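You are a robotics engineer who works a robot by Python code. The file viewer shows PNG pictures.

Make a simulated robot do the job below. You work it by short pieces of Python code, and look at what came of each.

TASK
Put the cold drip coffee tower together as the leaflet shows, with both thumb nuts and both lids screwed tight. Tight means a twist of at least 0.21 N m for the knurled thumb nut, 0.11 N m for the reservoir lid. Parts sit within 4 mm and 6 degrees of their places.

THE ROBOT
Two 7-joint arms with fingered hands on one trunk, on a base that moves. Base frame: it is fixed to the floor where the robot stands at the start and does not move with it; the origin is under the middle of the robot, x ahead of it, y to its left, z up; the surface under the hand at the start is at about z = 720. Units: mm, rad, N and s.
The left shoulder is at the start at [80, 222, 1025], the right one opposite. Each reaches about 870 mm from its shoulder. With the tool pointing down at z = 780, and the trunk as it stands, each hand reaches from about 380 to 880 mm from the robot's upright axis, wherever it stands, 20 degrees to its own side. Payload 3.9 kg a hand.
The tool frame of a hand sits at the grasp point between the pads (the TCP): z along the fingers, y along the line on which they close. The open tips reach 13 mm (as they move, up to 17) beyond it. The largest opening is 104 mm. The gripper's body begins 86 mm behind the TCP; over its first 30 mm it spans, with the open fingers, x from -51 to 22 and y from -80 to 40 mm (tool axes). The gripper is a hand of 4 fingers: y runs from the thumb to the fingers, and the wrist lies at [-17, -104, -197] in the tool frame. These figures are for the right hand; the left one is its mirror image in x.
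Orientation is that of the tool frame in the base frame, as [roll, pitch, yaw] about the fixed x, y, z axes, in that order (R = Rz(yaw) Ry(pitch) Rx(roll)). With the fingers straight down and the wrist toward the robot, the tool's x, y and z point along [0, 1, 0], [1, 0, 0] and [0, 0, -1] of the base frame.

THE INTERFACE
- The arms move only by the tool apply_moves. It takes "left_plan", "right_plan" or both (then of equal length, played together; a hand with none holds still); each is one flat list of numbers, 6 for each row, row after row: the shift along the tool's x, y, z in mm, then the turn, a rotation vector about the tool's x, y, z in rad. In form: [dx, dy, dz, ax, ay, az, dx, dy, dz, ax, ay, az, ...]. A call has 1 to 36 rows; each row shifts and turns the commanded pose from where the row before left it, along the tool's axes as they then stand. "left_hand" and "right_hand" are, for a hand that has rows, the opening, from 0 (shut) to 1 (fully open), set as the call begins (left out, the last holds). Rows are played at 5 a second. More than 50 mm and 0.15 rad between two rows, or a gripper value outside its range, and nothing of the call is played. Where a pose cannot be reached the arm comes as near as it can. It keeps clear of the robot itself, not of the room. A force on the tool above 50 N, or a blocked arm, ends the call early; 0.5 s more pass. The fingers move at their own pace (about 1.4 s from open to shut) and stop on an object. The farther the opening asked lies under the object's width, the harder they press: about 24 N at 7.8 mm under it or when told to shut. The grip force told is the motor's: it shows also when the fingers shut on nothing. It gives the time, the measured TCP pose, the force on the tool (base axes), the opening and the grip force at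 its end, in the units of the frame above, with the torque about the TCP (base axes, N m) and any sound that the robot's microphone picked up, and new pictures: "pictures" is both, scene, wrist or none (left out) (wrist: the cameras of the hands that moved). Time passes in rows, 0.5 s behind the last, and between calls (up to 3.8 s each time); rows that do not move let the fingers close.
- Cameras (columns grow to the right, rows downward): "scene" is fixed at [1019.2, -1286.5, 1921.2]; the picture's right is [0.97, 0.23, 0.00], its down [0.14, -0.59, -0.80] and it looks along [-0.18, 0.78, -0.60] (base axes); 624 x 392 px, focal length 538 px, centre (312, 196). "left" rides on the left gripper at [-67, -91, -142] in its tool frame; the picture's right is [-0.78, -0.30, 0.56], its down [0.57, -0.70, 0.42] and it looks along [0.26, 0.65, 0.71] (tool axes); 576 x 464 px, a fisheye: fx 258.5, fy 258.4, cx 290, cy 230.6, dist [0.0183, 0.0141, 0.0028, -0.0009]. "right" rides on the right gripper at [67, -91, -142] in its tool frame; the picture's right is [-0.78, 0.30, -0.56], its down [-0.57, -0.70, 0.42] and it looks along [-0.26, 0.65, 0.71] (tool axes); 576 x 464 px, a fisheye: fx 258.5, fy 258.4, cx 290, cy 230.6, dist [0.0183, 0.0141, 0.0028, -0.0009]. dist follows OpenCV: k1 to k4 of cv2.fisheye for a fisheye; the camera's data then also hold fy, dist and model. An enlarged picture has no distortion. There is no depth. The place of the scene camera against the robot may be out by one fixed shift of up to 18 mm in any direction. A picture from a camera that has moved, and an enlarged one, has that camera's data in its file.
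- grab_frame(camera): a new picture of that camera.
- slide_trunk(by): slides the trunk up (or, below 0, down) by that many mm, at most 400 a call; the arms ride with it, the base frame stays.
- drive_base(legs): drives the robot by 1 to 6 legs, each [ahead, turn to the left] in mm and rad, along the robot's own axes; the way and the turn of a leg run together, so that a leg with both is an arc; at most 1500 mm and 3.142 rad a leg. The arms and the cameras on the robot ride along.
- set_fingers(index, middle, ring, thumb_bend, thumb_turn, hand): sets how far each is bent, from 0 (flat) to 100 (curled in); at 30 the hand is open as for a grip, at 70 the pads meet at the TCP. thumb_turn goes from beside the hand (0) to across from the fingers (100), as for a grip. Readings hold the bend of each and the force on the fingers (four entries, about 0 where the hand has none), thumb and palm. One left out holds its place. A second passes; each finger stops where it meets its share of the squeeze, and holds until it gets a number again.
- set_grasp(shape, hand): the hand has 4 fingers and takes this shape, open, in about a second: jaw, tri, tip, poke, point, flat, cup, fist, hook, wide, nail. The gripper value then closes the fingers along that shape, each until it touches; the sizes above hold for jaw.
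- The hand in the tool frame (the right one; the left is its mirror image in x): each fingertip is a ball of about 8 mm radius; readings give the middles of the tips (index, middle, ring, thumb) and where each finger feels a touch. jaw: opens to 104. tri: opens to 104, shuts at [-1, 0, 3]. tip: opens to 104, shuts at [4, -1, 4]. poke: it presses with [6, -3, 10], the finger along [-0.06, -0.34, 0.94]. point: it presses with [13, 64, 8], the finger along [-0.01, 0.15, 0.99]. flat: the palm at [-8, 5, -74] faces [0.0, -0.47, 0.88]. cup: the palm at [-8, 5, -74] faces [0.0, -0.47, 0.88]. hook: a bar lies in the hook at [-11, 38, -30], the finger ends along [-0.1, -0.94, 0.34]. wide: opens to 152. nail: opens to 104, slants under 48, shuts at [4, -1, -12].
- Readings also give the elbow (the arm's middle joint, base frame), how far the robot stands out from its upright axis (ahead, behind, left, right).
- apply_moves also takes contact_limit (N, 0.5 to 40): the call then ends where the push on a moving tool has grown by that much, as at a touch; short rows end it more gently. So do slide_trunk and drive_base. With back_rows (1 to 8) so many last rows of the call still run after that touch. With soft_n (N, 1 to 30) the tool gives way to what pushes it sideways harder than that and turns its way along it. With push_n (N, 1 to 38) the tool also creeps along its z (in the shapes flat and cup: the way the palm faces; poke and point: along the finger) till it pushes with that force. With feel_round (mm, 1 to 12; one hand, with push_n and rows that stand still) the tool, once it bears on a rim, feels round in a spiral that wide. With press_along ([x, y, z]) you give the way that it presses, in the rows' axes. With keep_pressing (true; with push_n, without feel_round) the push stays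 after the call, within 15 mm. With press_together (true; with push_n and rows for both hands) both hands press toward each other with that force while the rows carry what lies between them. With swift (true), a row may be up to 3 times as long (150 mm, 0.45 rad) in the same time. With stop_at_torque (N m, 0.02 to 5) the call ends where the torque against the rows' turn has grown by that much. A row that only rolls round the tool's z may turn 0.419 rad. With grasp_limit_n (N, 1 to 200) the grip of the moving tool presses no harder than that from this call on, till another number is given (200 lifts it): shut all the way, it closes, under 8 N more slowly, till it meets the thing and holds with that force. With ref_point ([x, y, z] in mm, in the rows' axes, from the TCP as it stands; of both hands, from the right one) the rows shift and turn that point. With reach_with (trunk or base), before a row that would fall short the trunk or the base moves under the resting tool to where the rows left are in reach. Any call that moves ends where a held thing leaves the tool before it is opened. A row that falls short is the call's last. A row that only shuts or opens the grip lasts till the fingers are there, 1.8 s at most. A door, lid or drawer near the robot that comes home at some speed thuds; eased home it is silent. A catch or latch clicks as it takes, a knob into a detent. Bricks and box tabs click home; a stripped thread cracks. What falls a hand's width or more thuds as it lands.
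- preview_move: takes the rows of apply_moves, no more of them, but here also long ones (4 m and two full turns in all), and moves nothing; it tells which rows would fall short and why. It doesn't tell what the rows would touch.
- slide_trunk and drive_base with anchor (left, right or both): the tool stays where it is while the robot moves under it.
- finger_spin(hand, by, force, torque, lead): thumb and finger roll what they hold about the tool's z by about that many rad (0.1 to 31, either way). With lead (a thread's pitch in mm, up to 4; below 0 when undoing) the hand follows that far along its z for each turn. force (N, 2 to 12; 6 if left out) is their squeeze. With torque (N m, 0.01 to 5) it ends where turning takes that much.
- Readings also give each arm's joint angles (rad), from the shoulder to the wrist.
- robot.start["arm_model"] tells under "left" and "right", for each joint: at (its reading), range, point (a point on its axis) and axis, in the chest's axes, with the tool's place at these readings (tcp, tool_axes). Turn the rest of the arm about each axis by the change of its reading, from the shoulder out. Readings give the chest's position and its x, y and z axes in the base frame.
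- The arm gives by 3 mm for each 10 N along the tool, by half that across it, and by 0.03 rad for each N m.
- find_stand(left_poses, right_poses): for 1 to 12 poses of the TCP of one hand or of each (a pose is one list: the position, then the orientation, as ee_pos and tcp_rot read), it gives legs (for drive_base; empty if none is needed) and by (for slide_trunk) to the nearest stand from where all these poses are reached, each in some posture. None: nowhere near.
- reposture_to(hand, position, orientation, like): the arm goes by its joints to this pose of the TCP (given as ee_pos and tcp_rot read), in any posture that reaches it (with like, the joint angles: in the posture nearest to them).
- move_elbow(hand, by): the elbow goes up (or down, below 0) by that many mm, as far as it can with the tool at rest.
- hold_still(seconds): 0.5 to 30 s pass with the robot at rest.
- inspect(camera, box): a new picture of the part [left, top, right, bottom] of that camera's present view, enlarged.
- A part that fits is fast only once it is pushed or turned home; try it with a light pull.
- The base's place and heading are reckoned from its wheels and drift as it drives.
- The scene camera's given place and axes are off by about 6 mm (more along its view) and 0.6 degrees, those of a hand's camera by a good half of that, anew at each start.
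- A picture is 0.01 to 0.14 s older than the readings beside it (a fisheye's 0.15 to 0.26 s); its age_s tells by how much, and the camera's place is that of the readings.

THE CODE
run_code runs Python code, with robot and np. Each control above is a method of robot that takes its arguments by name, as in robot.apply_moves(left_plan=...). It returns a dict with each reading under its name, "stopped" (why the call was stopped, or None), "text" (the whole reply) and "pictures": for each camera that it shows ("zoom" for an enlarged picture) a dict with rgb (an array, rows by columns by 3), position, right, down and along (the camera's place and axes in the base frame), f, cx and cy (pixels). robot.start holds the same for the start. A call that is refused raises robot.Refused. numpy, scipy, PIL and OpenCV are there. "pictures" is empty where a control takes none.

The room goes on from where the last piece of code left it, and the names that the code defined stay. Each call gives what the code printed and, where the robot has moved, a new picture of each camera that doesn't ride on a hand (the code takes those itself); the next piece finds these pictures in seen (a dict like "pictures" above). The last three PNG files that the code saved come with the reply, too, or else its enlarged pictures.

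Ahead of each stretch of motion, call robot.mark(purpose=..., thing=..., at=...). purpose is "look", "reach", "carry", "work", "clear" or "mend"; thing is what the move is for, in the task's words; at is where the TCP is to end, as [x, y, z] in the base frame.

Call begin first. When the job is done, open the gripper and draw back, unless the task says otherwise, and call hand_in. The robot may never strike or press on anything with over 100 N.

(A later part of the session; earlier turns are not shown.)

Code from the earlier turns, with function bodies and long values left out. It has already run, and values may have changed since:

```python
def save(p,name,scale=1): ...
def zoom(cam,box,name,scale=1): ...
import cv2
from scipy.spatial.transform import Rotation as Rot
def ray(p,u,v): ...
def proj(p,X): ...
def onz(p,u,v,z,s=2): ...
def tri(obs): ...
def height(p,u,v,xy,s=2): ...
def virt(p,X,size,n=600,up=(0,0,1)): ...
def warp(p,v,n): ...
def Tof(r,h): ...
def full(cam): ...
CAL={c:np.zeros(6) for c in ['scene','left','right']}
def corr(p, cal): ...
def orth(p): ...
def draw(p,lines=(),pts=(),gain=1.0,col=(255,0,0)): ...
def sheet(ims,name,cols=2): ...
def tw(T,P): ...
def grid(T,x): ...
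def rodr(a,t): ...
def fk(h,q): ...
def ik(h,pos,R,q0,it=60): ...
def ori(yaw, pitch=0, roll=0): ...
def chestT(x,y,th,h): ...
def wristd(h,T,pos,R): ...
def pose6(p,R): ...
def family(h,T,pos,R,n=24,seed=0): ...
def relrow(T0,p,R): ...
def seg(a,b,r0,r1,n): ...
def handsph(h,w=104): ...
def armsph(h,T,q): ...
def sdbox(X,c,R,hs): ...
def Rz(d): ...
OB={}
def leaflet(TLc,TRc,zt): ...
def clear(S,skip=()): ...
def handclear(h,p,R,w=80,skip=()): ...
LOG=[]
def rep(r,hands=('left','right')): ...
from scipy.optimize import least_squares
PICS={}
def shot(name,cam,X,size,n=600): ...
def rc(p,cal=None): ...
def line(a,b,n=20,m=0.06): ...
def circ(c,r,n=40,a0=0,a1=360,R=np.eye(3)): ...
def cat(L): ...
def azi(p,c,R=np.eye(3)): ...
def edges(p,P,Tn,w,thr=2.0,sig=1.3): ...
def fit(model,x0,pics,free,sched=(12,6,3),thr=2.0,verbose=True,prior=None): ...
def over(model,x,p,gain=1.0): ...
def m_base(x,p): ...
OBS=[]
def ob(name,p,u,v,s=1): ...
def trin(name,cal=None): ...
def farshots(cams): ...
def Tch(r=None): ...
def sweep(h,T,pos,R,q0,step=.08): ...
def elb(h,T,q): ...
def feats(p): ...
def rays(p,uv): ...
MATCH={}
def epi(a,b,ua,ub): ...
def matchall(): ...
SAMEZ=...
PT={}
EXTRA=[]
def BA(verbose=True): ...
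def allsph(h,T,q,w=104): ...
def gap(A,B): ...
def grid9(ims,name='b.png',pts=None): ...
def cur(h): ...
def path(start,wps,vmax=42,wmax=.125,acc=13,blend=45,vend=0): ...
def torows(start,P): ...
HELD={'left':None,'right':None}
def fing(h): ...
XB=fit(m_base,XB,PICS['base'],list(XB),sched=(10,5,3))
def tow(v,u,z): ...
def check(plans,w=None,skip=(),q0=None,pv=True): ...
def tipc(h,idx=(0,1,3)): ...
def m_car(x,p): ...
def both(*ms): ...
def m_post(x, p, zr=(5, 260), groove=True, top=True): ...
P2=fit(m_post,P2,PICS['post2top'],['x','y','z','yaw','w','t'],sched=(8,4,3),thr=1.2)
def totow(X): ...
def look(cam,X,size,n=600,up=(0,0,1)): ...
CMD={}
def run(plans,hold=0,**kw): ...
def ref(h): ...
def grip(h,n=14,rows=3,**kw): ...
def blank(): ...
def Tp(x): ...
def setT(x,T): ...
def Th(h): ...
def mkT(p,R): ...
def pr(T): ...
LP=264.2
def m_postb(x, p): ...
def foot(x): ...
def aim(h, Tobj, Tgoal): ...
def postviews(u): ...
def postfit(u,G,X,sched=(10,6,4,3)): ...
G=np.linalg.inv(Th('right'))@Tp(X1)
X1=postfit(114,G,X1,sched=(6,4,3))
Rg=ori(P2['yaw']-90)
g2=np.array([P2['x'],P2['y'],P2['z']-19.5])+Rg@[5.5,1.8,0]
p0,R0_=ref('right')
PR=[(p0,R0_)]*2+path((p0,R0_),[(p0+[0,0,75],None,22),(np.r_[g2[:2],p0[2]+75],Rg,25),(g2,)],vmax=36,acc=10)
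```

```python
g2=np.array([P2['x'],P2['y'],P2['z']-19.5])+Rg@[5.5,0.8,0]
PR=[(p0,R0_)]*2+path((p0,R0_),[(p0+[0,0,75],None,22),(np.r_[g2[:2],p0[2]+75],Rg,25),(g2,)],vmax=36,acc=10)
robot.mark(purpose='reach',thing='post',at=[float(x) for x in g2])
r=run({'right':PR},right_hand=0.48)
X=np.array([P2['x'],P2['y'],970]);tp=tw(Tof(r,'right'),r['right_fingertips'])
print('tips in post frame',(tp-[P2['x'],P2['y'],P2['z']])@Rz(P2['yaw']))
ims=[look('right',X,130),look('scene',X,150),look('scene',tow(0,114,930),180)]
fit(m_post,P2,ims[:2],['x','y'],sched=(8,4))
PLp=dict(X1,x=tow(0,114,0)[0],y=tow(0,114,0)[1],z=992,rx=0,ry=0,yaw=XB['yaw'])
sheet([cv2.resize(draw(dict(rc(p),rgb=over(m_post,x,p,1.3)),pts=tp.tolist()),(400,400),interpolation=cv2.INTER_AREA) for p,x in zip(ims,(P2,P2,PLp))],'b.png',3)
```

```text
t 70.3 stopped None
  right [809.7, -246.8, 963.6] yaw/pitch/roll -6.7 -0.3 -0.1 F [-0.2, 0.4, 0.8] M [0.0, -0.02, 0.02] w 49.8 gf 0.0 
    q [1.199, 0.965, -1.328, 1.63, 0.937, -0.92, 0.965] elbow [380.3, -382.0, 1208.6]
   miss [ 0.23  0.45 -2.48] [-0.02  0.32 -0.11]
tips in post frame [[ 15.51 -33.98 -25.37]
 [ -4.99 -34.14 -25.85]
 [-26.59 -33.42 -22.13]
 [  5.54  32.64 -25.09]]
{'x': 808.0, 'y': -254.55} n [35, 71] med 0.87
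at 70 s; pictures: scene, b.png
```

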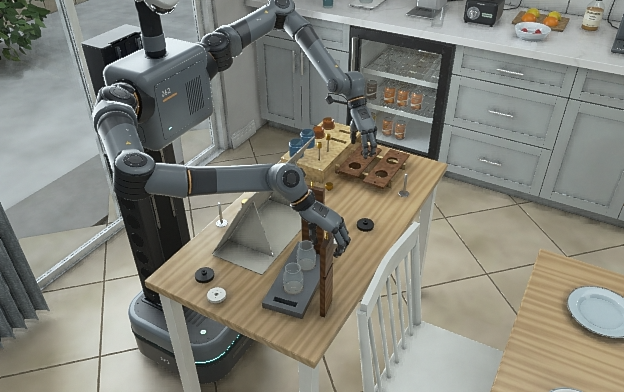

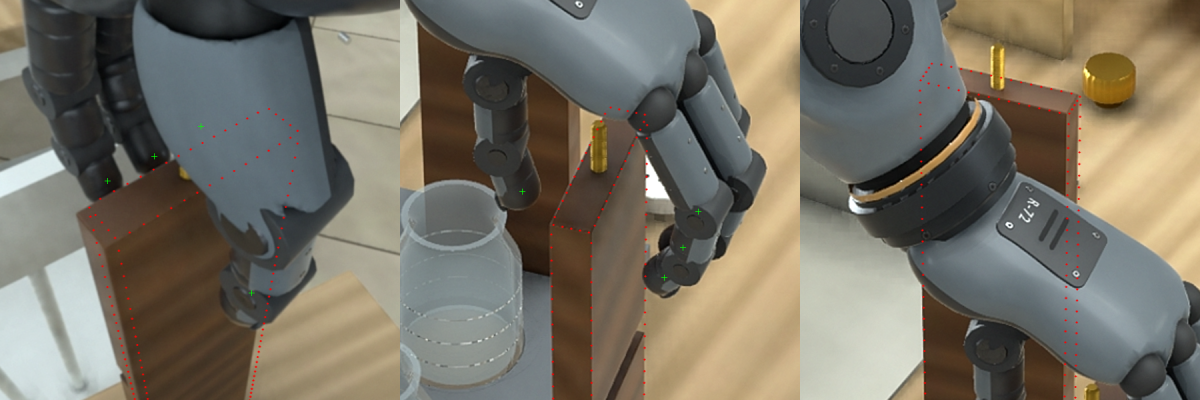

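```python
ob('p2Lf',ims[0],78,211,2/3);ob('p2Ln',ims[0],106,243,2/3)
farshots(['right','left'])
ims=[shot('disc1','right',PT['disc1'],80),shot('lid1','right',PT['lid1'],90),shot('base','right',tow(0,-110,742),170),shot('filt1','right',[978,348,765],130),
shot('disc1','left',PT['disc1'],80),shot('lid1','left',PT['lid1'],90),shot('screw','left',PT['screw'],60),shot('nut1','left',PT['nut1'],60),shot('disc2','right',PT['disc2'],80)]
grid9(ims,pts=[PT[k] for k in('disc1','lid1','filt1','screw','nut1','disc2','bNR','bFR')])
```

```text
at 70 s; pictures: b.png
```

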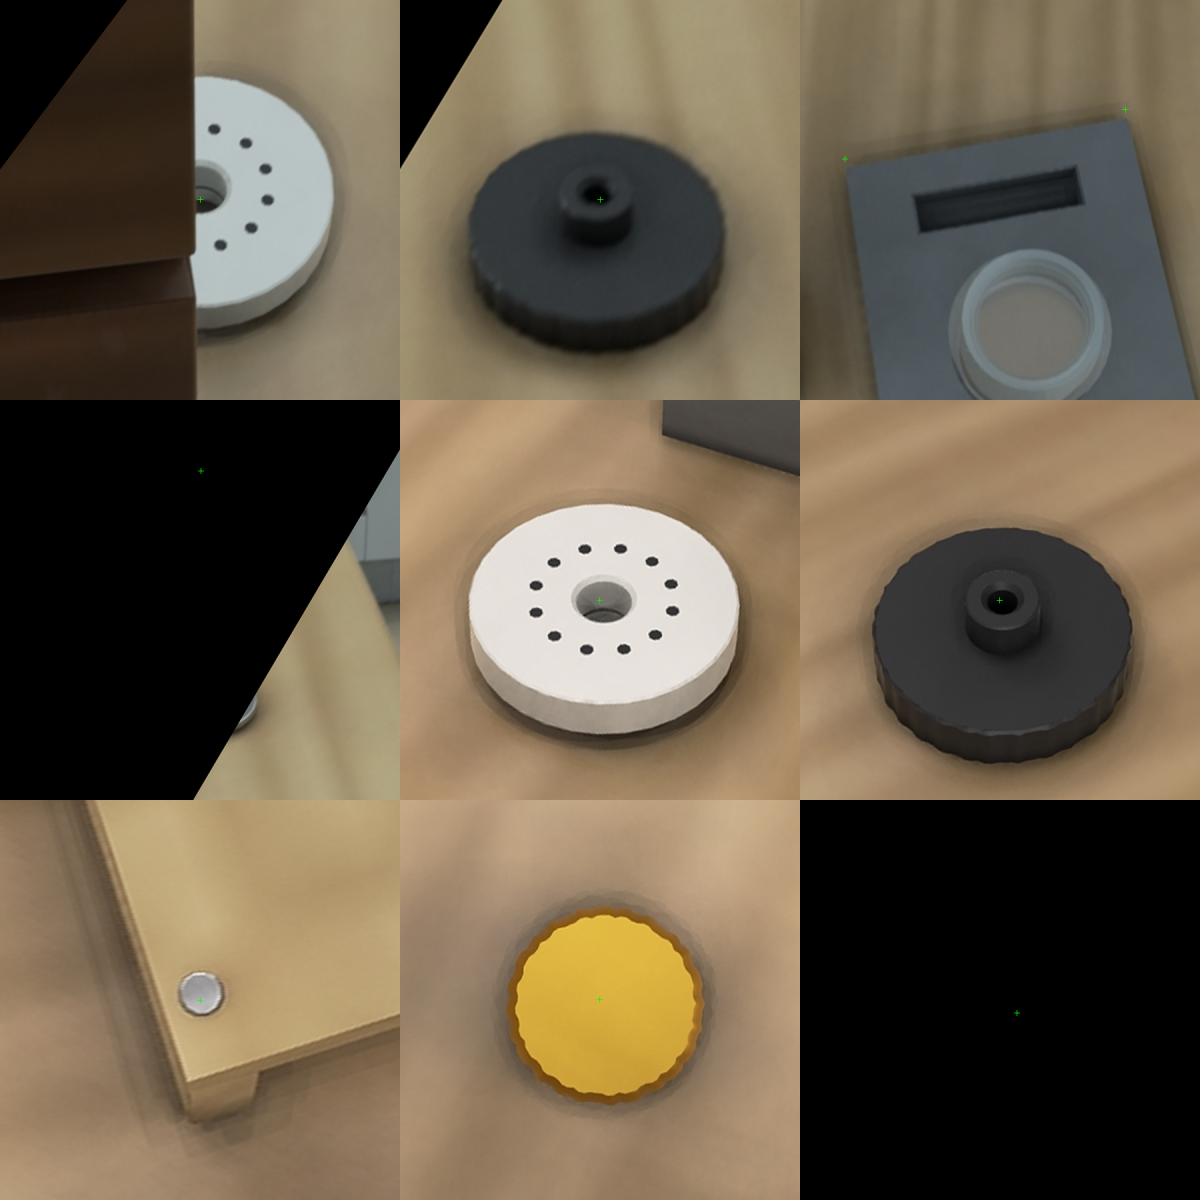

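```python
s=2/3
for p,d in zip(ims,[dict(disc1=(199.5,185.5)),dict(lid1=(196,190)),dict(bFR=(45,170),bNR=(329,118),bRFo=(112,195),bRNo=(278,166),bRNi=(285,205),bRFi=(119,234)),{},dict(disc1=(204,198)),dict(lid1=(202.5,198.5)),dict(screw=(201,193)),dict(nut1=(209,205))]):
    for k,q in d.items(): ob(k,p,*q,s)
import inspect as _i
old={c:CAL[c].copy() for c in CAL}
BA();blank()
for p in PICS['base']: print(p['cam'],p['t'],end=' ');fit(m_base,XB,[p],['x','y'],sched=(10,6,3))
```

```text
scene [-4.4   4.    7.52] [ 2.51 -2.92  5.32] sd [1.88 2.34 2.25] [0.88 1.26 1.18]
left [ 1.69  2.01 -3.31] [-4.61 -3.72 -0.24] sd [1.44 1.14 1.77] [1.16 0.98 1.24]
right [ 2.47  4.65 -0.4 ] [ 5.41 -0.6  -5.59] sd [1.36 1.06 1.71] [0.98 0.91 1.18]
rms 0.4489854654583891 far pairs 19 epi med 0.4468485867740128 worst [('bRNi', 'right', 5.0, np.float64(1.7)), ('bFR', 'left', 18.0, np.float64(1.4)), ('bLNo', 'left', 5.0, np.float64(1.3)), ('bNL', 'left', 5.0, np.float64(1.2))] extra []
{'bFL': [788.0, -29.9, 742.1], 'bFR': [752.0, -306.5, 742.7], 'bLFi': [757.9, -60.7, 742.5], 'bLFo': [760.6, -43.3, 741.9], 'bLNi': [687.1, -51.2, 741.9], 'bLNo': [688.5, -33.8, 741.9], 'bNL': [665.2, -14.2, 742.6], 'bNR': [629.1, -290.8, 742.3], 'bRFi': [730.0, -269.1, 742.3], 'bRFo': [728.6, -286.2, 742.3], 'bRNi': [658.8, -259.8, 742.7], 'bRNo': [656.8, -276.7, 742.1], 'carA': [794.0, 251.5, 802.5], 'carB': [901.2, 232.6, 802.8], 'disc1': [783.4, 35.9, 736.9], 'disc2': [486.6, -284.2, 735.8], 'filt1': [976.9, 348.8, 812.4], 'lid1': [864.6, 136.7, 743.3], 'nh1': [639.9, 420.7, 779.0], 'nh2': [660.2, 488.3, 778.8], 'nt1': [640.3, 422.2, 856.3], 'nut1': [700.6, 320.3, 743.8], 'p1Fm': [741.2, -392.6, 985.2], 'p1Fp': [743.4, -377.7, 984.9], 'p1Nm': [672.7, -381.0, 985.4], 'p1Np': [675.2, -366.2, 984.7], 'p2Lf': [820.0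, -218.6, 985.4], 'p2Ln': [805.0, -217.1, 985.8], 'p2Rf': [812.4, -287.3, 985.8], 'p2Rn': [797.2, -285.7, 985.7], 'rackc': [668.0, 350.2, 778.8], 'screw': [657.8, 359.6, 779.3], 'tbF': [901.8, 328.5, 755.8], 'tbN': [821.3, 352.7, 756.0], 'tbh': [865.7, 354.2, 755.8]}
left 5.0 {'x': 708.79, 'y': -160.72} n [139] med 0.78
left 5.0 {'x': 709.48, 'y': -161.27} n [117] med 0.48
right 5.0 {'x': 707.94, 'y': -160.7} n [124] med 0.61
right 5.0 {'x': 708.48, 'y': -160.5} n [77] med 0.45
scene 5.0 {'x': 707.95, 'y': -160.5} n [89] med 0.46
scene 5.0 {'x': 708.26, 'y': -160.38} n [84] med 0.56
right 8.5 {'x': 707.67, 'y': -160.91} n [123] med 0.52
right 8.5 {'x': 708.32, 'y': -161.0} n [110] med 0.51
right 14.0 {'x': 708.28, 'y': -160.27} n [118] med 0.4
right 14.0 {'x': 708.31, 'y': -160.37} n [124] med 0.45
left 18.0 {'x': 709.42, 'y': -159.14} n [216] med 0.55
left 18.0 {'x': 709.45, 'y': -159.08} n [150] med 0.52
right 70.3 {'x': 709.45, 'y': -157.66} n [83] med 0.65
at 70 s; pictures: n.png
```

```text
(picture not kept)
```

```python
def BA(verbose=False,ss=(.8,.8,.8,.0015,.0015,.0015)):
    ss=np.array(ss)
    matchall();MM=[m for m in MATCH.values() if m]
    names=[n for n in sorted(set(o[0] for o in OBS)) if sum(o[0]==n for o in OBS)>1]
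    O=[o for o in OBS if o[0] in names];idx=np.array([names.index(o[0]) for o in O])
    stops=sorted(set((p['cam'],p['t']) for p in [o[1] for o in O]+[m[i] for m in MM for i in(0,1)] if p['cam']!='scene'))
    A0=np.array([o[1]['A0'] for o in O]);P0=np.array([o[1]['P0'] for o in O])
    D0=np.array([(o[2]-o[1]['cx'])/o[1]['f']*o[1]['right0']+(o[3]-o[1]['cy'])/o[1]['f']*o[1]['down0']+o[1]['along0'] for o in O]);D0/=np.linalg.norm(D0,axis=1)[:,None]
    Dl=np.einsum('nji,nj->ni',A0,D0);cams=['scene','left','right']
    ci=np.array([cams.index(o[1]['cam']) for o in O]);si=np.array([stops.index((o[1]['cam'],o[1]['t'])) if o[1]['cam']!='scene' else len(stops) for o in O])
    sig=np.array([[15,15,15,.012,.012,.012],[2.5,2.5,2.5,.005,.005,.005],[2.5,2.5,2.5,.005,.005,.005]])
    def unpack(v): return v[:18].reshape(3,6)*sig,np.vstack([v[18:].reshape(-1,6)*ss,np.zeros(6)])
    def geom(v):
        C,S=unpack(v);c=C[ci]+S[si]
        o=P0+np.einsum('nij,nj->ni',A0,c[:,:3]);d=np.einsum('nij,nj->ni',A0,Rot.from_rotvec(c[:,3:]).apply(Dl))
        M=np.eye(3)-d[:,:,None]*d[:,None,:];A=np.zeros((len(names),3,3));b=np.zeros((len(names),3))
        np.add.at(A,idx,M);np.add.at(b,idx,np.einsum('nij,nj->ni',M,o))
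        X=np.linalg.solve(A,b[...,None])[...,0];return X,np.einsum('nij,nj->ni',M,X[idx]-o)
    def res(v,parts=False):
        X,e=geom(v);C,S=unpack(v);out=[v,e.ravel()/.4];zz=[]
        for g in SAMEZ:
            z=np.array([X[names.index(n),2] for n in g if n in names])
            if len(z)>1: zz.append((z-z.mean())/.8)
        ee=[]
        for a,b,ua,ub in MM:
            f=lambda p:corr(p,C[cams.index(p['cam'])]+S[stops.index((p['cam'],p['t']))])
            ee.append(epi(f(a),f(b),ua,ub)/.002)
        ex=[np.atleast_1d(f(dict(zip(names,X)),dict(zip(cams,C)))) for f in EXTRA]
        if parts: return e,ee,zz,ex
        return np.concatenate(out+zz+ee+ex)
    v0=np.r_[(np.array([CAL[c] for c in cams])/sig).ravel(),np.zeros(6*len(stops))]
    s=least_squares(res,v0,loss='soft_l1',f_scale=2)
    C,S=unpack(s.x);X,e=geom(s.x);cov=np.linalg.inv(s.jac.T@s.jac);sd=np.sqrt(np.diag(cov))[:18].reshape(3,6)*sig
    for i,c in enumerate(cams):
        CAL[c]=C[i];print(c,C[i,:3],C[i,3:]*1000,'sd',sd[i,:3],sd[i,3:]*1000)
    for k,st in enumerate(stops):
        A=[p for L in PICS.values() for p in L if (p['cam'],p['t'])==st][0]['A0'];print('   ',st,A@S[k,:3],A@S[k,3:]*1000)
    PT.update(zip(names,X));en=np.linalg.norm(e,axis=1);e,ee,zz,ex=res(s.x,True)
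    print('rms',np.sqrt((en**2).mean()),'epi med',np.median(np.abs(np.concatenate(ee)))*2,'cost',s.cost,'extra',ex)
    if verbose: print({n:PT[n].round(1).tolist() for n in names})
BA();blank()
print([ (L['t'],L['robot x, y, heading']) for L in LOG[::4]])
```

```text
scene [-6.96  3.96  9.2 ] [ 2.56 -1.08  7.24] sd [2.72 2.45 3.21] [1.15 1.83 1.62]
left [ 0.81  1.77 -2.3 ] [-2.98 -2.39  1.44] sd [1.45 1.38 1.64] [1.72 1.52 1.84]
right [ 2.13  4.16 -0.18] [ 3.9   0.58 -3.86] sd [1.27 1.1  1.51] [1.49 1.36 1.73]
    ('left', 5.0) [ 0.02  0.08 -0.17] [ 0.5   0.21 -0.57]
    ('left', 18.0) [-0.51  0.77  1.16] [-0.44  0.51  0.14]
    ('left', 70.3) [ 0.29 -0.32 -0.75] [ 0.35 -0.42  0.56]
    ('right', 5.0) [-0.07  0.47  0.57] [ 0.69 -0.54 -0.38]
    ('right', 8.5) [ 1.07  0.42 -0.47] [ 0.68  0.63 -0.45]
    ('right', 14.0) [ 0.04  0.23 -0.53] [0.67 0.29 1.24]
    ('right', 18.0) [ 0.08 -0.25 -0.24] [-1.23  0.08 -0.53]
    ('right', 70.3) [-1.1  -1.66  0.81] [-2.15 -1.23  0.41]
rms 0.4397518292009495 epi med 0.47678113543426354 cost 158.4519169559514 extra []
[(5.0, [184.1, 86.0, -0.289]), (20.4, [184.1, 86.0, -0.289]), (29.0, [184.1, 86.0, -0.289]), (42.3, [184.1, 86.0, -0.289]), (54.2, [184.1, 86.0, -0.289]), (61.0, [184.1, 86.0, -0.289])]
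at 70 s; pictures: n.png
```

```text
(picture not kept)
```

```python
XB=fit(m_base,XB,PICS['base'][:12],['x','y','z','yaw'],sched=(8,5,3))
CMD.pop('right',None)
r=grip('right',24,7)
ims=[look('right',[808,-253,970],130),look('scene',[808,-253,900],200),look('scene',[808,-253,770],150),look('left',[808,-253,820],200)]
XP=fit(m_postb,dict(P2,L=LP,w=69.7,t=15.3),ims,['x','y','yaw','rx','ry'],sched=(10,6,4,3),thr=1.2)
sheet([cv2.resize(over(m_postb,XP,p,1.4),(300,300),interpolation=cv2.INTER_AREA) for p in ims],'b.png',4)
```

```text
{'x': 708.64, 'y': -160.39, 'z': 742.77, 'yaw': -7.77} n [139, 99, 124, 77, 89, 81, 123, 109, 118, 124, 195, 141] med 1.09
t 73.1 stopped None
  right [809.6, -247.0, 963.9] yaw/pitch/roll -6.7 -0.3 0.0 F [0.3, 0.2, -0.3] M [0.02, 0.01, 0.01] w 6.2 gf 23.8 
    q [1.199, 0.967, -1.328, 1.63, 0.937, -0.92, 0.965] elbow [380.3, -382.0, 1208.6]
   miss [-0.1 -0.2  0.3] [ 0.06 -0.01  0.  ]
   {'right_mean force': [0.03, -0.09, 0.18], 'right_touch': [[7.9, 4.8, 5.1], [-11.0, 4.0, 3.1], [-30.7, 4.3, 0.3], [0.4, -11.4, 2.5]]}
right tips [[7.9, 9.0, 5.1], [-10.9, 10.6, 2.9], [-29.8, 9.2, 1.3], [0.4, -16.8, 2.7]] ff [14.7, 4.9, 3.9, 0.0, 23.5, 0.0] bend [68.0, 69.0, 69.0, 64.0, 100.0] jaw
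{'x': 804.34, 'y': -249.51, 'yaw': 82.36, 'rx': -0.87, 'ry': -0.64} n [47, 125, 99, 100] med 0.75
at 73 s; pictures: scene, b.png
```

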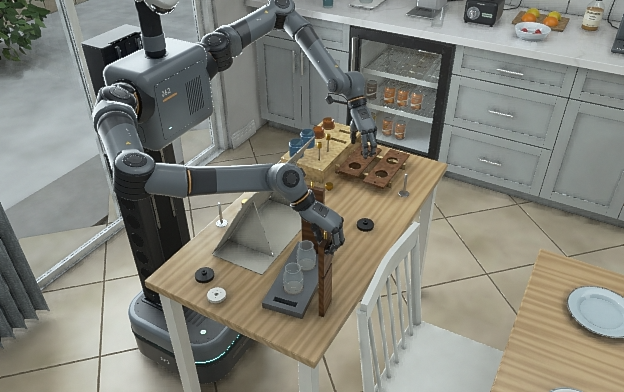

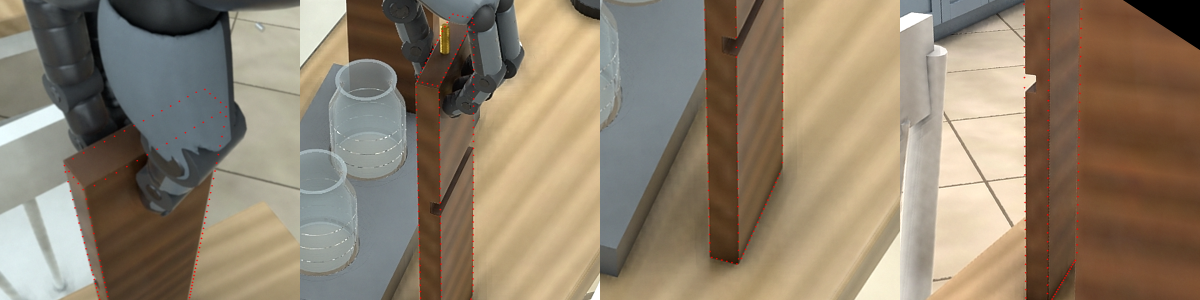

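```python
G=np.linalg.inv(Th('right'))@Tp(XP);print(G)
goal=mkT(tow(0,-114,742.7+7+LP),Rz(XB['yaw']+180));pt,Rt=pr(goal@np.linalg.inv(G));print(pt)
del OB['post2']
HELD['right']=[list(tw(G,[a,0,-z])[0])+[8] for a in(-27,0,27) for z in(60,130,170,200,230,256)]
p0,R0_=ref('right')
PR=path((p0,R0_),[(p0+[0,0,48],None,20),(tow(50,-122,p0[2]+50),ori(55),40),(np.r_[pt[:2],p0[2]+50],Rt,15),(pt,)],vmax=30,acc=8)
check({'right':PR},pv=False);check({'right':PR},pv=False,skip=('base',))
```

```text
[[  1.     0.02   0.01  -3.1 ]
 [  0.02  -1.    -0.01  -5.06]
 [  0.01   0.01  -1.   -21.65]
 [  0.     0.     0.     1.  ]]
[ 690.53 -268.21  992.21]
rows 19 {('right', 'hand'): (133, 'postL', 51, 'row 1'), ('right', 'arm'): (199, 'sheet', 13, 'row 1'), ('right', 'held'): (7, 'base', 5, 'row 19')} between arms 321
   right end q [ 1.14  1.1  -1.03  1.5   2.09 -1.33 -1.19] elbow [ 347. -403. 1221.] limit margin 0.66
rows 19 {('right', 'hand'): (133, 'postL', 51, 'row 1'), ('right', 'arm'): (199, 'sheet', 13, 'row 1'), ('right', 'held'): (19, 'carR', 16, 'row 10')} between arms 321
   right end q [ 1.14  1.1  -1.03  1.5   2.09 -1.33 -1.19] elbow [ 347. -403. 1221.] limit margin 0.66
at 73 s; pictures: none, as the robot has not moved
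```

```python
robot.mark(purpose='carry',thing='post',at=[float(pt[0]),float(pt[1]),float(pt[2]-22)])
r=run({'right':PR},hold=1);fing('right')
def reg(p,model=m_base,x=None,sched=(10,6,3),thr=2.):
    # shift this picture's camera so that the known model fits it
    x=dict(x or XB);y=fit(model,x,[p],['x','y'],sched=sched,verbose=False,thr=thr);d=np.array([x['x']-y['x'],x['y']-y['y'],0]);return d
def shifted(p,d):
    q=dict(p);q['P0']=p['P0']+d;q['position']=p['position']+d;return q
def postfit(u,G,X,sched=(16,10,6,4,3)):
    br=look('right',tow(0,u,742),190);bs=look('scene',tow(0,u*.7,742),200)
    dr,ds=reg(br),reg(bs);print('reg',dr,ds)
    ims=[shifted(look('right',tow(0,u,760),110),dr),shifted(look('scene',tow(0,u,770),130),ds),shifted(look('right',tow(0,u,990),130),dr),shifted(look('scene',tow(0,u,930),200),ds)]
    X=setT(X,Th('right')@G)
    X=fit(m_postb,X,ims,['x','y','z','yaw','rx','ry'],sched=sched,thr=1.2)
    print('foot',totow(foot(X)),'top',totow(Tp(X)[:3,3]))
    sheet([cv2.resize(over(m_postb,X,p,1.4),(400,400),interpolation=cv2.INTER_AREA) for p in ims]+[cv2.resize(over(m_base,XB,p,1.4),(400,400),interpolation=cv2.INTER_AREA) for p in(shifted(br,dr),shifted(bs,ds))],'b.png',3)
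    return X
X2=postfit(-114,G,XP)
```

```text
t 77.4 stopped None
  right [689.5, -269.0, 992.6] yaw/pitch/roll 83.1 -0.4 0.4 F [-0.7, -0.2, -1.3] M [0.02, 0.03, -0.01] w 5.8 gf 24.1 
    q [1.15, 1.114, -1.033, 1.504, 2.105, -1.339, -1.189] elbow [344.2, -404.3, 1217.4]
   miss [-1.03 -0.79  0.39] [ 0.36 -0.09 -0.09]
   {'right_touch': [[7.4, 4.9, 4.4], [-10.9, 5.1, 4.5], [-30.0, 4.1, 1.4], [-1.6, -10.5, 3.3]]}
right tips [[8.6, 10.2, 4.5], [-10.2, 10.5, 4.0], [-30.6, 9.9, 0.8], [-0.8, -16.3, 3.2]] ff [16.0, 5.3, 4.4, 0.1, 25.6, 0.0] bend [68.0, 68.0, 68.0, 64.0, 100.0] jaw
reg [1.93 1.56 0.  ] [ 0.52 -0.6   0.  ]
{'x': 695.08, 'y': -272.24, 'z': 1012.26, 'yaw': 172.78, 'rx': -1.54, 'ry': 0.3} n [84, 80, 80, 126] med 0.7
foot [   1.45 -116.81  748.1 ] top [   1.69 -112.66 1012.26]
at 77 s; pictures: scene, b.png
```

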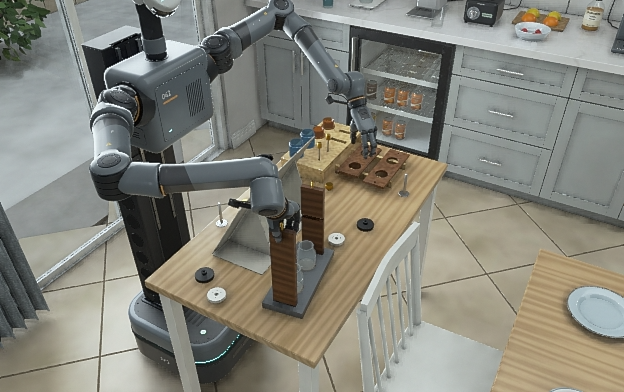

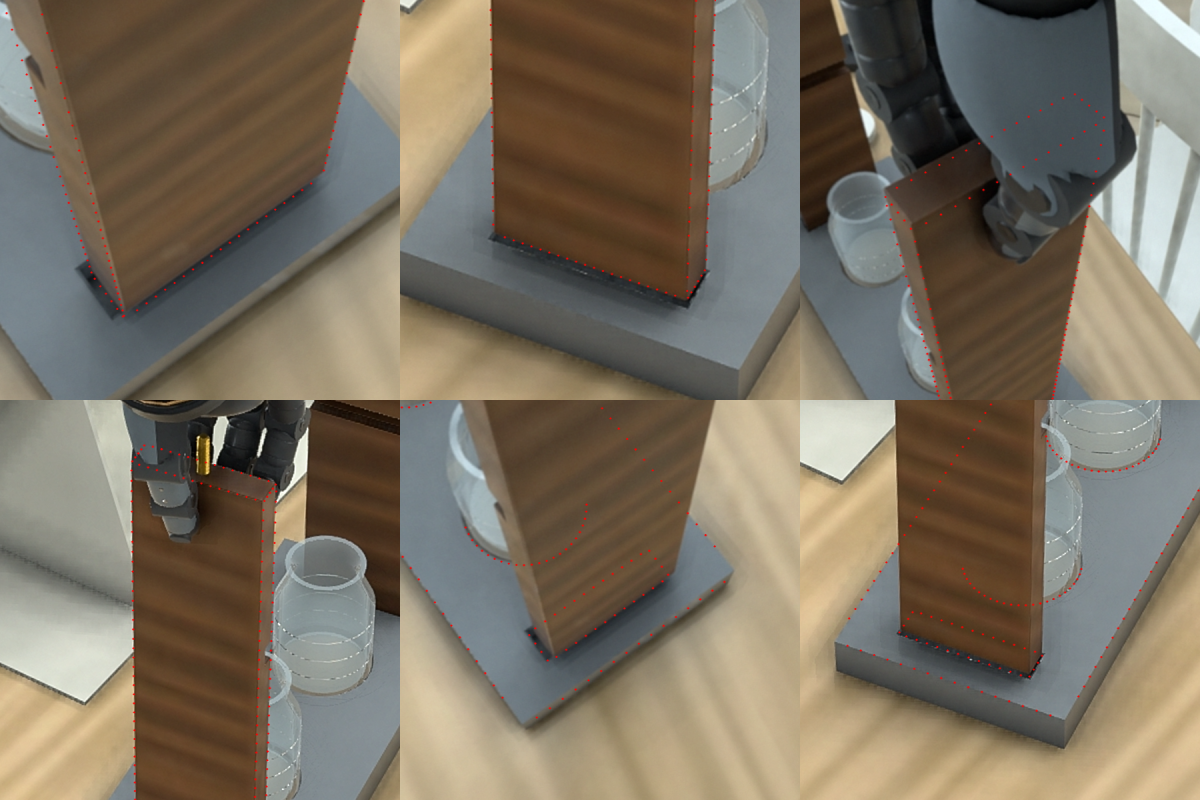

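```python
G=np.linalg.inv(Th('right'))@Tp(X2)
goal=mkT(tow(0,-114.1,742.7+3+LP),Rz(XB['yaw']+180))
KM=0.5
pt,Rt=aim('right',Tp(X2),goal)
r=run({'right':path(ref('right'),[(pt,Rt)],vmax=3,wmax=.008,acc=2)},hold=1)
X2=postfit(-114,G,X2,sched=(10,6,4,3))
```

```text
t 78.5 stopped None
  right [687.0, -270.1, 989.7] yaw/pitch/roll 82.3 0.5 0.2 F [0.6, -0.4, -1.2] M [0.03, 0.01, 0.02] w 5.8 gf 24.1 
    q [1.133, 1.126, -1.025, 1.517, 2.115, -1.325, -1.196] elbow [336.8, -406.0, 1212.6]
   miss [-1.24 -0.65 -0.38] [ 0.14 -0.15 -0.24]
   {'right_touch': [[8.3, 4.9, 5.2], [-11.0, 5.0, 4.2], [-30.0, 3.4, 0.9], [-0.7, -11.7, 2.9]]}
reg [0.83 0.39 0.  ] [ 0.56 -0.53  0.  ]
{'x': 692.58, 'y': -275.24, 'z': 1011.49, 'yaw': 171.56, 'rx': -0.05, 'ry': -0.37} n [92, 81, 84, 125] med 0.49
foot [   0.6  -115.96  747.29] top [  -0.37 -115.98 1011.49]
at 79 s; pictures: scene, b.png
```

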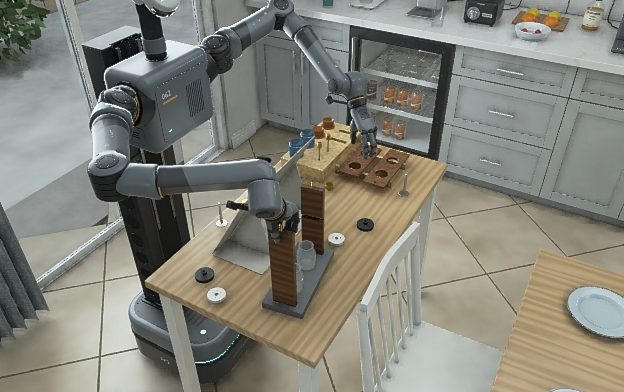

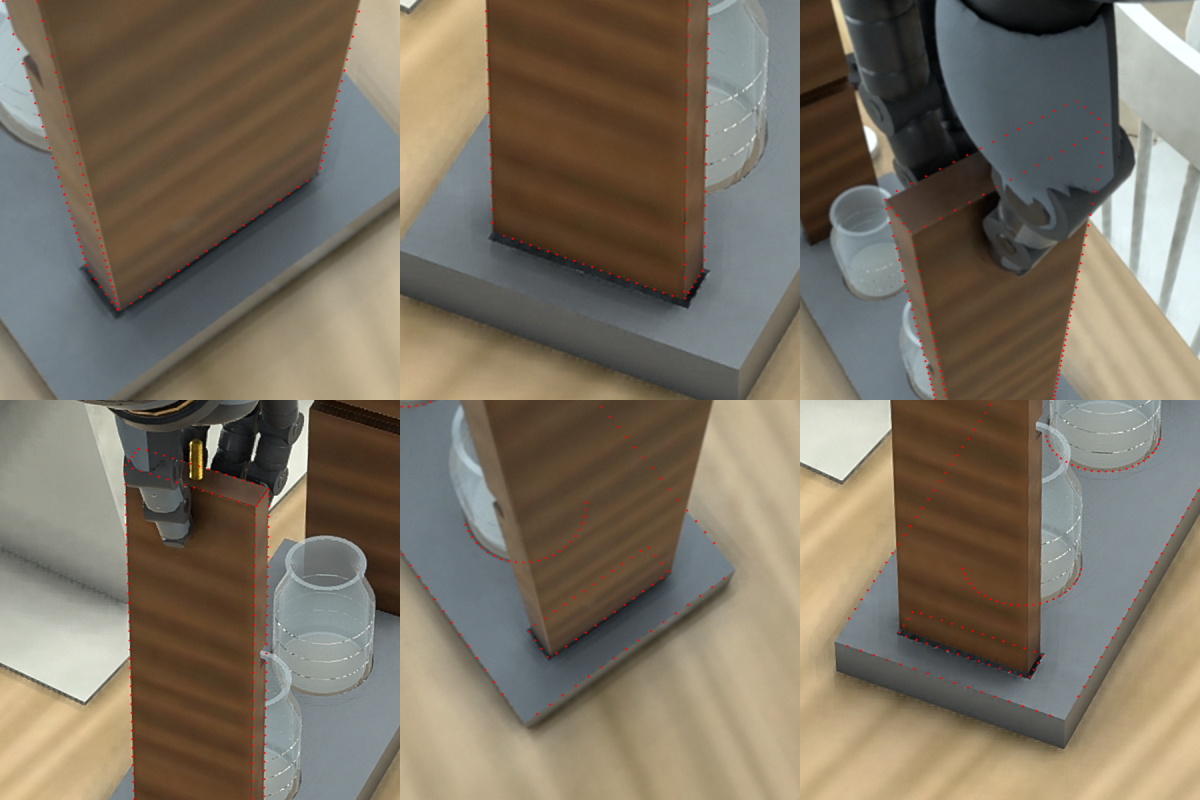

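```python
G=np.linalg.inv(Th('right'))@Tp(X2)
pc,Rc=ref('right');d=Rz(XB['yaw'])@np.array([-0.3,1.6,0]);Rc=Rz(0.5)@Rc
PR=[(pc+d+[0,0,-z],Rc) for z in(0.5,1.5,3,5,7.5,10.5,14,17,20,22,24,26)]
r=run({'right':PR},contact_limit=9);fing('right')
X2=postfit(-114,G,X2,sched=(10,6,4,3))
```

```text
t 81.6 stopped stopped in row 12 (right hand): the force on the tool changed by as much as was asked; the commanded pose now lies on the row's line, as far along as the tool got
  right [686.6, -267.9, 972.3] yaw/pitch/roll 83.0 0.5 0.4 F [-1.5, -0.3, 0.7] M [0.02, 0.06, -0.01] w 5.8 gf 23.9 
    q [1.107, 1.101, -1.028, 1.503, 2.096, -1.312, -1.215] elbow [343.3, -403.1, 1206.3]
   {'right_touch': [[7.6, 5.0, 5.6], [-10.6, 4.9, 4.2], [-30.2, 4.3, 0.5], [-1.0, -10.7, 3.6]], 'stopped in row 12 (right hand)': "the force on the tool changed by as much as was asked; the commanded pose now lies on the row's line, as far along as the tool got"}
right tips [[8.6, 10.2, 4.5], [-10.2, 10.5, 4.0], [-30.0, 10.6, -0.3], [-0.8, -16.3, 3.2]] ff [15.9, 5.0, 4.4, 0.0, 25.4, 0.0] bend [67.0, 68.0, 69.0, 64.0, 100.0] jaw
reg [ 0.09 -0.96  0.  ] [ 0.59 -0.54  0.  ]
{'x': 692.69, 'y': -272.34, 'z': 993.35, 'yaw': 172.06, 'rx': -0.21, 'ry': -0.21} n [74, 68, 76, 118] med 0.38
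foot [  -0.02 -113.55  729.15] top [  -0.66 -113.08  993.35]
at 82 s; pictures: scene, b.png
```

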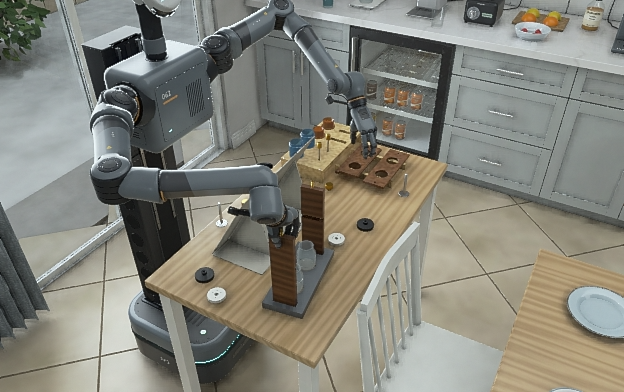

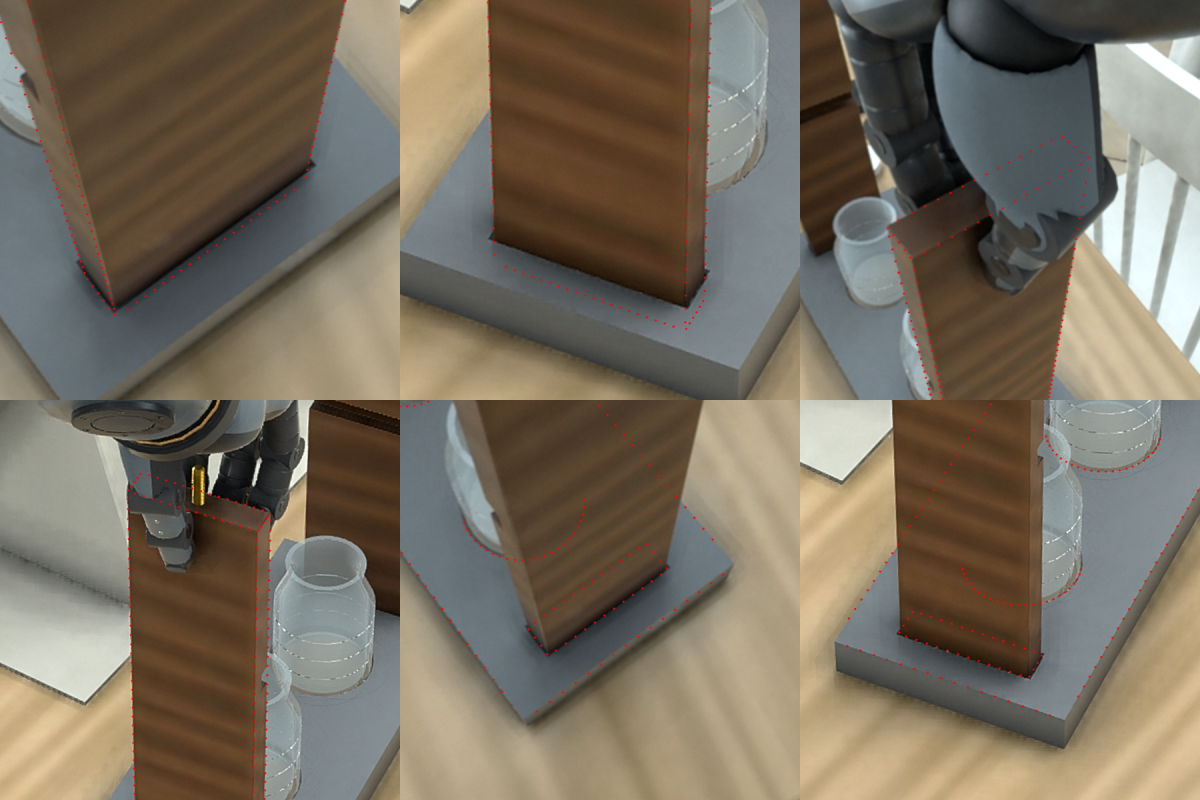

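```python
ims=[shot('shelf','left',[765,440,755],170),shot('shelf','scene',[765,440,755],170),shot('shelf','left',[800,560,755],170),shot('shelf','scene',[800,560,755],170)]
sheet([draw(p,gain=1.3) for p in ims],'a.png')
```

```text
at 82 s; pictures: a.png
```

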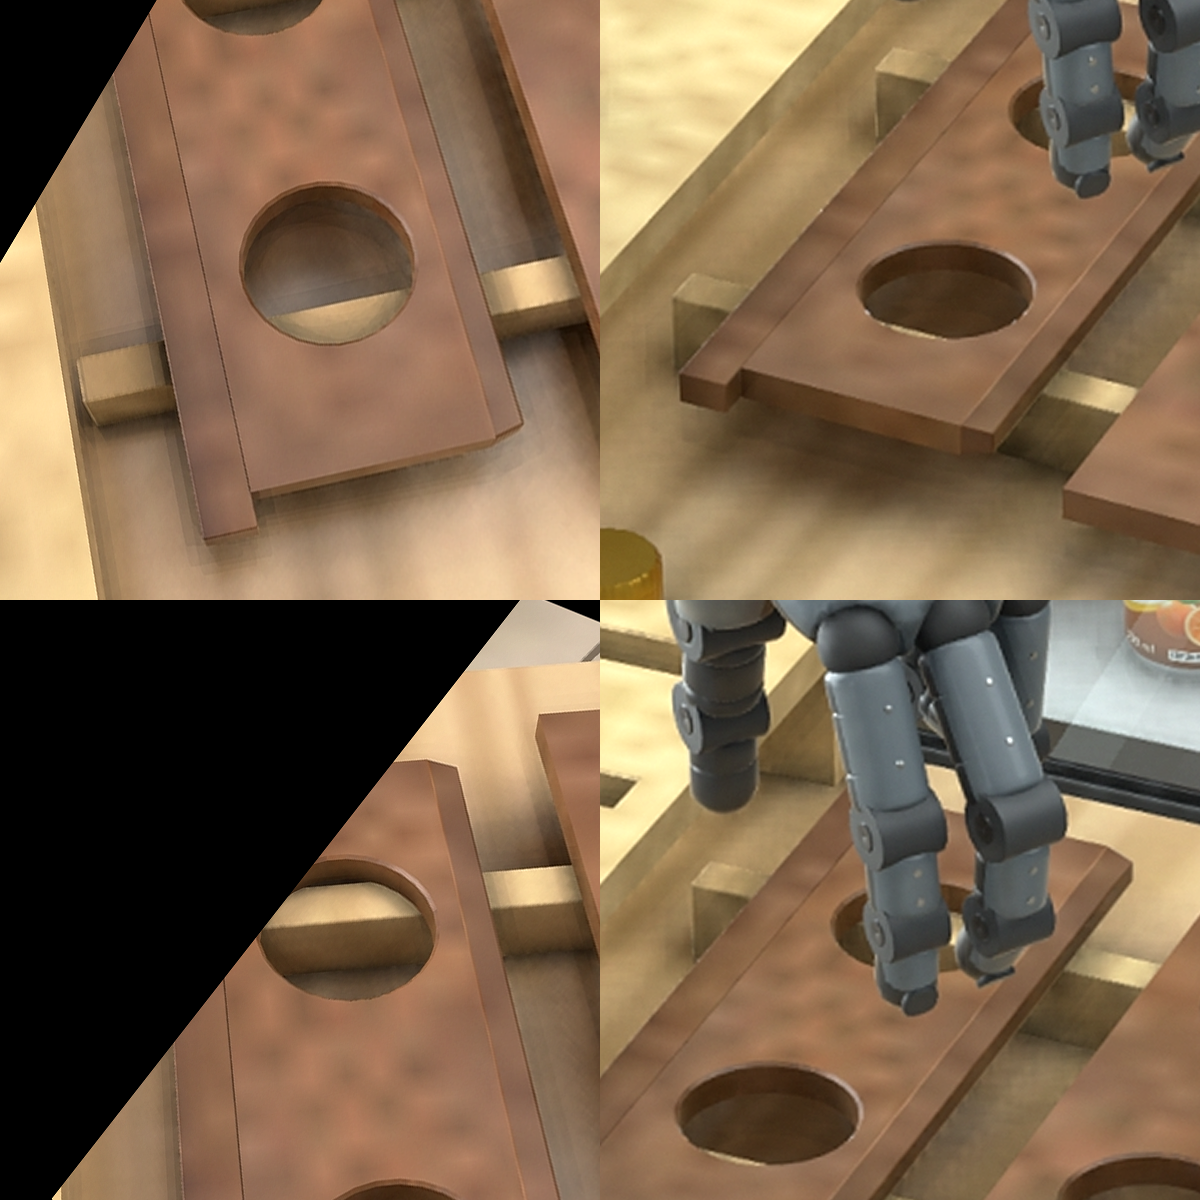

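```python
a,b=ims[0],ims[1]
pts={}
for n,(qa,qb) in dict(lipF=((205,539),(80,374)),lipR=((256,527),(126,384)),notch=((251,493),(143,370)),taper=((495,437),(362,424)),lead=((522,424),(394,433))).items():
    pts[n],e=tri([(a,*qa,1),(b,*qb,1)]);print(n,pts[n],e)
print(height(b,80,402,pts['lipF'],1),height(b,362,454,pts['taper'],1),height(b,394,451,pts['lead'],1))
def m_shelf(x,p,holes=True):
    T=Tp(x);R=T[:3,:3];c=T[:3,3];f=lambda v,u,z=0:c+R@np.array([v,u,z]);L=[];cl=R.T@(p['P0']-c)
    vf,vl,vt,vb,hl,hb,th=x['vf'],x['vl'],x['vt'],x['vb'],x['hl'],x['hb'],x['th']
    L+=[line(f(vf,-hl),f(vf,hl),40),line(f(vb,-hb+3,-1),f(vb,hb-3,-1),40)]
    L+=[line(f(vf,-hl,-th),f(vf,hl,-th),30)] if cl[0]<-150 else []
    for s in(-1,1):
        L+=[line(f(vl,s*hb),f(vt,s*hb),14),line(f(vf,s*hl),f(vl,s*hl),5)]
        h=f(0,s*x['hu']);aa=azi(p,h,R);L.append(circ(h,x['hr'],24,aa-80,aa+80,R))
    return cat(L)
XS=dict(x=792.5,y=499,z=756,yaw=-16.9,rx=0,ry=0,vf=-49,vl=-35,vt=27,vb=35,hl=122,hb=112,th=9,hu=52,hr=24)
sheet([over(m_shelf,XS,p,1.3) for p in ims],'a.png')
```

```text
lipF [709.87 393.29 755.61] [0.0, 0.0]
lipR [723.23 389.41 756.09] [0.2, 0.2]
notch [726.55 398.19 755.21] [0.3, 0.3]
taper [790.96 378.76 756.39] [0.2, 0.2]
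lead [799.91 378.5  754.42] [0.2, 0.2]
[709.67 393.25 746.14] [791.22 378.8  746.41] [800.17 378.53 748.49]
at 82 s; pictures: a.png
```

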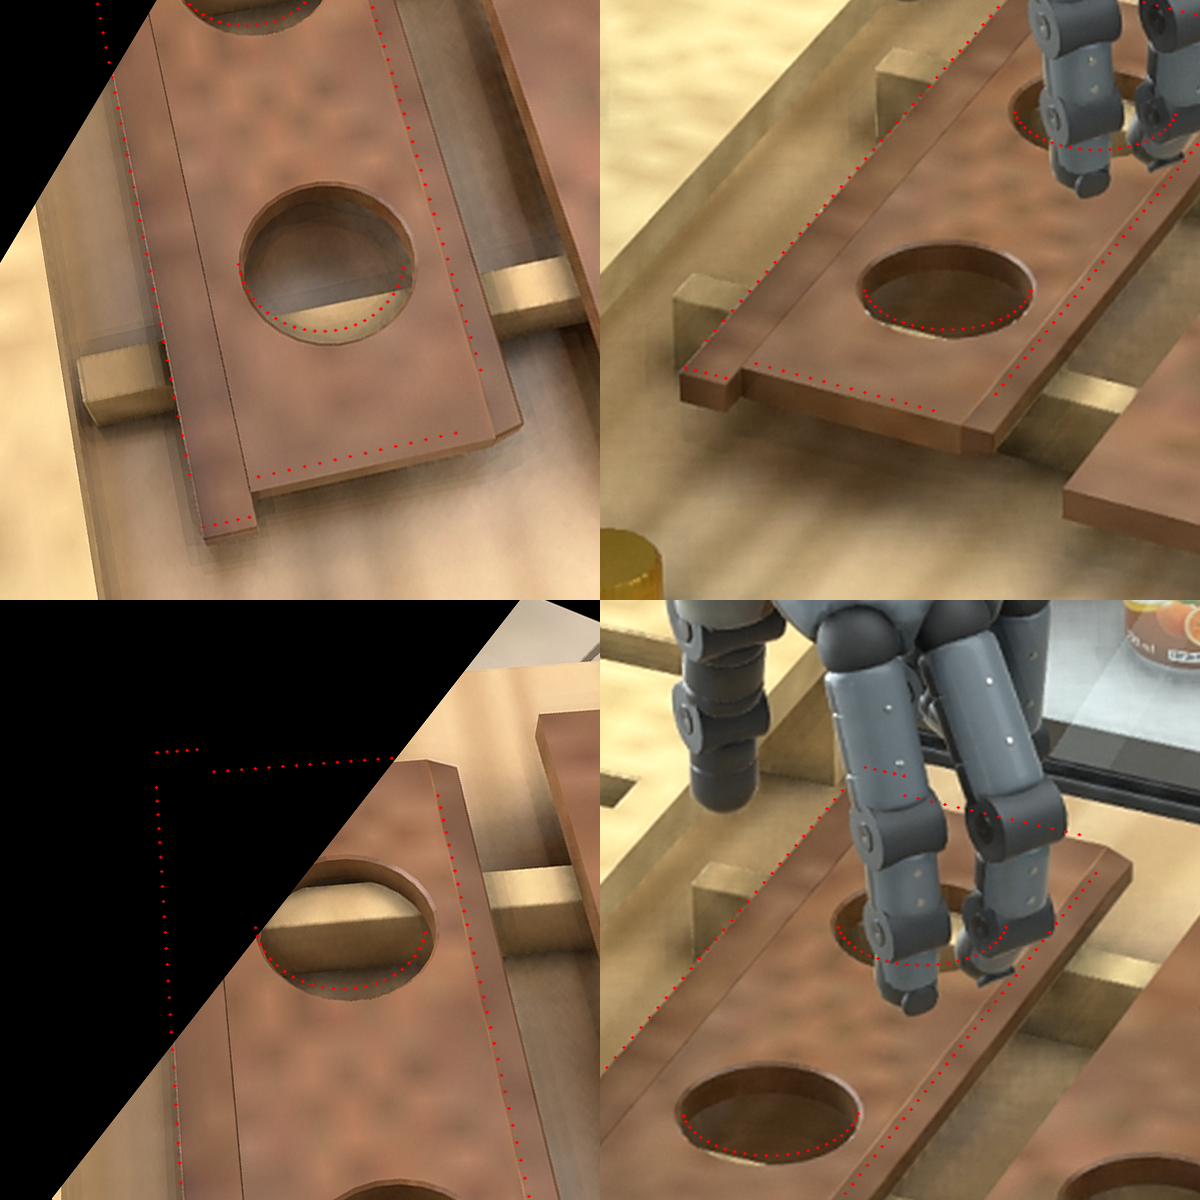

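```python
def m_shelf(x,p):
    T=Tp(x);R=T[:3,:3];c=T[:3,3];f=lambda v,u,z=0:c+R@np.array([v,u,z]);L=[]
    vf,vl,vt,vb,hl,hb,th=x['vf'],x['vl'],x['vt'],x['vb'],x['hl'],x['hb'],x['th']
    L+=[line(f(vf,-hl),f(vf,hl),40),line(f(vb,-hb+3,-1.9),f(vb,hb-3,-1.9),40)]
    for s in(-1,1):
        L+=[line(f(vl,s*hb),f(vt,s*hb),14),line(f(vf,s*hl),f(vl,s*hl),5)]
        h=f(0,s*x['hu']);aa=azi(p,h,R);L.append(circ(h,x['hr'],24,aa-80,aa+80,R))
    return cat(L)
XS=dict(x=792.3,y=495.8,z=756,yaw=-16.9,rx=0,ry=0,vf=-49,vl=-35,vt=32.5,vb=41,hl=122,hb=112.5,th=9.6,hu=52,hr=25)
XS=fit(m_shelf,XS,ims,['x','y','z','yaw','vf','vb','hl','hb','hr'],sched=(8,5,3),thr=1.2)
sheet([cv2.resize(over(m_shelf,XS,p,1.3),(400,400),interpolation=cv2.INTER_AREA) for p in ims[:3]],'a.png',3)
OB['postR']=(tow(0,-114,870),Rz(XB['yaw']),(35,8,142));OB['postL']=(tow(0,114,870),Rz(XB['yaw']),(35,8,142))
for pitch in(0,-8,-12):
  for u in(0,-20):
    print(pitch,u,[handclear('left',tow(v,u,881),ori(XB['yaw'],pitch),82) for v in(-84,-45,-4)])
```

```text
{'x': 792.59, 'y': 495.58, 'z': 756.15, 'yaw': -17.04, 'vf': -49.8, 'vb': 40.8, 'hl': 121.65, 'hb': 112.5, 'hr': 24.94} n [109, 125, 62, 113] med 0.59
0 0 [(2, 'sheet', 3), (26, 'sheet', 3), (52, 'sheet', 1)]
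0 -20 [(3, 'sheet', 3), (28, 'sheet', 3), (52, 'postR', 51)]
-8 0 [(18, 'sheet', 3), (43, 'carL', 26), (46, 'postR', 51)]
-8 -20 [(19, 'sheet', 3), (43, 'carR', 42), (38, 'postR', 51)]
-12 0 [(26, 'sheet', 3), (39, 'carL', 26), (41, 'postR', 51)]
-12 -20 [(28, 'sheet', 3), (39, 'carR', 42), (33, 'postR', 51)]
at 82 s; pictures: a.png
```

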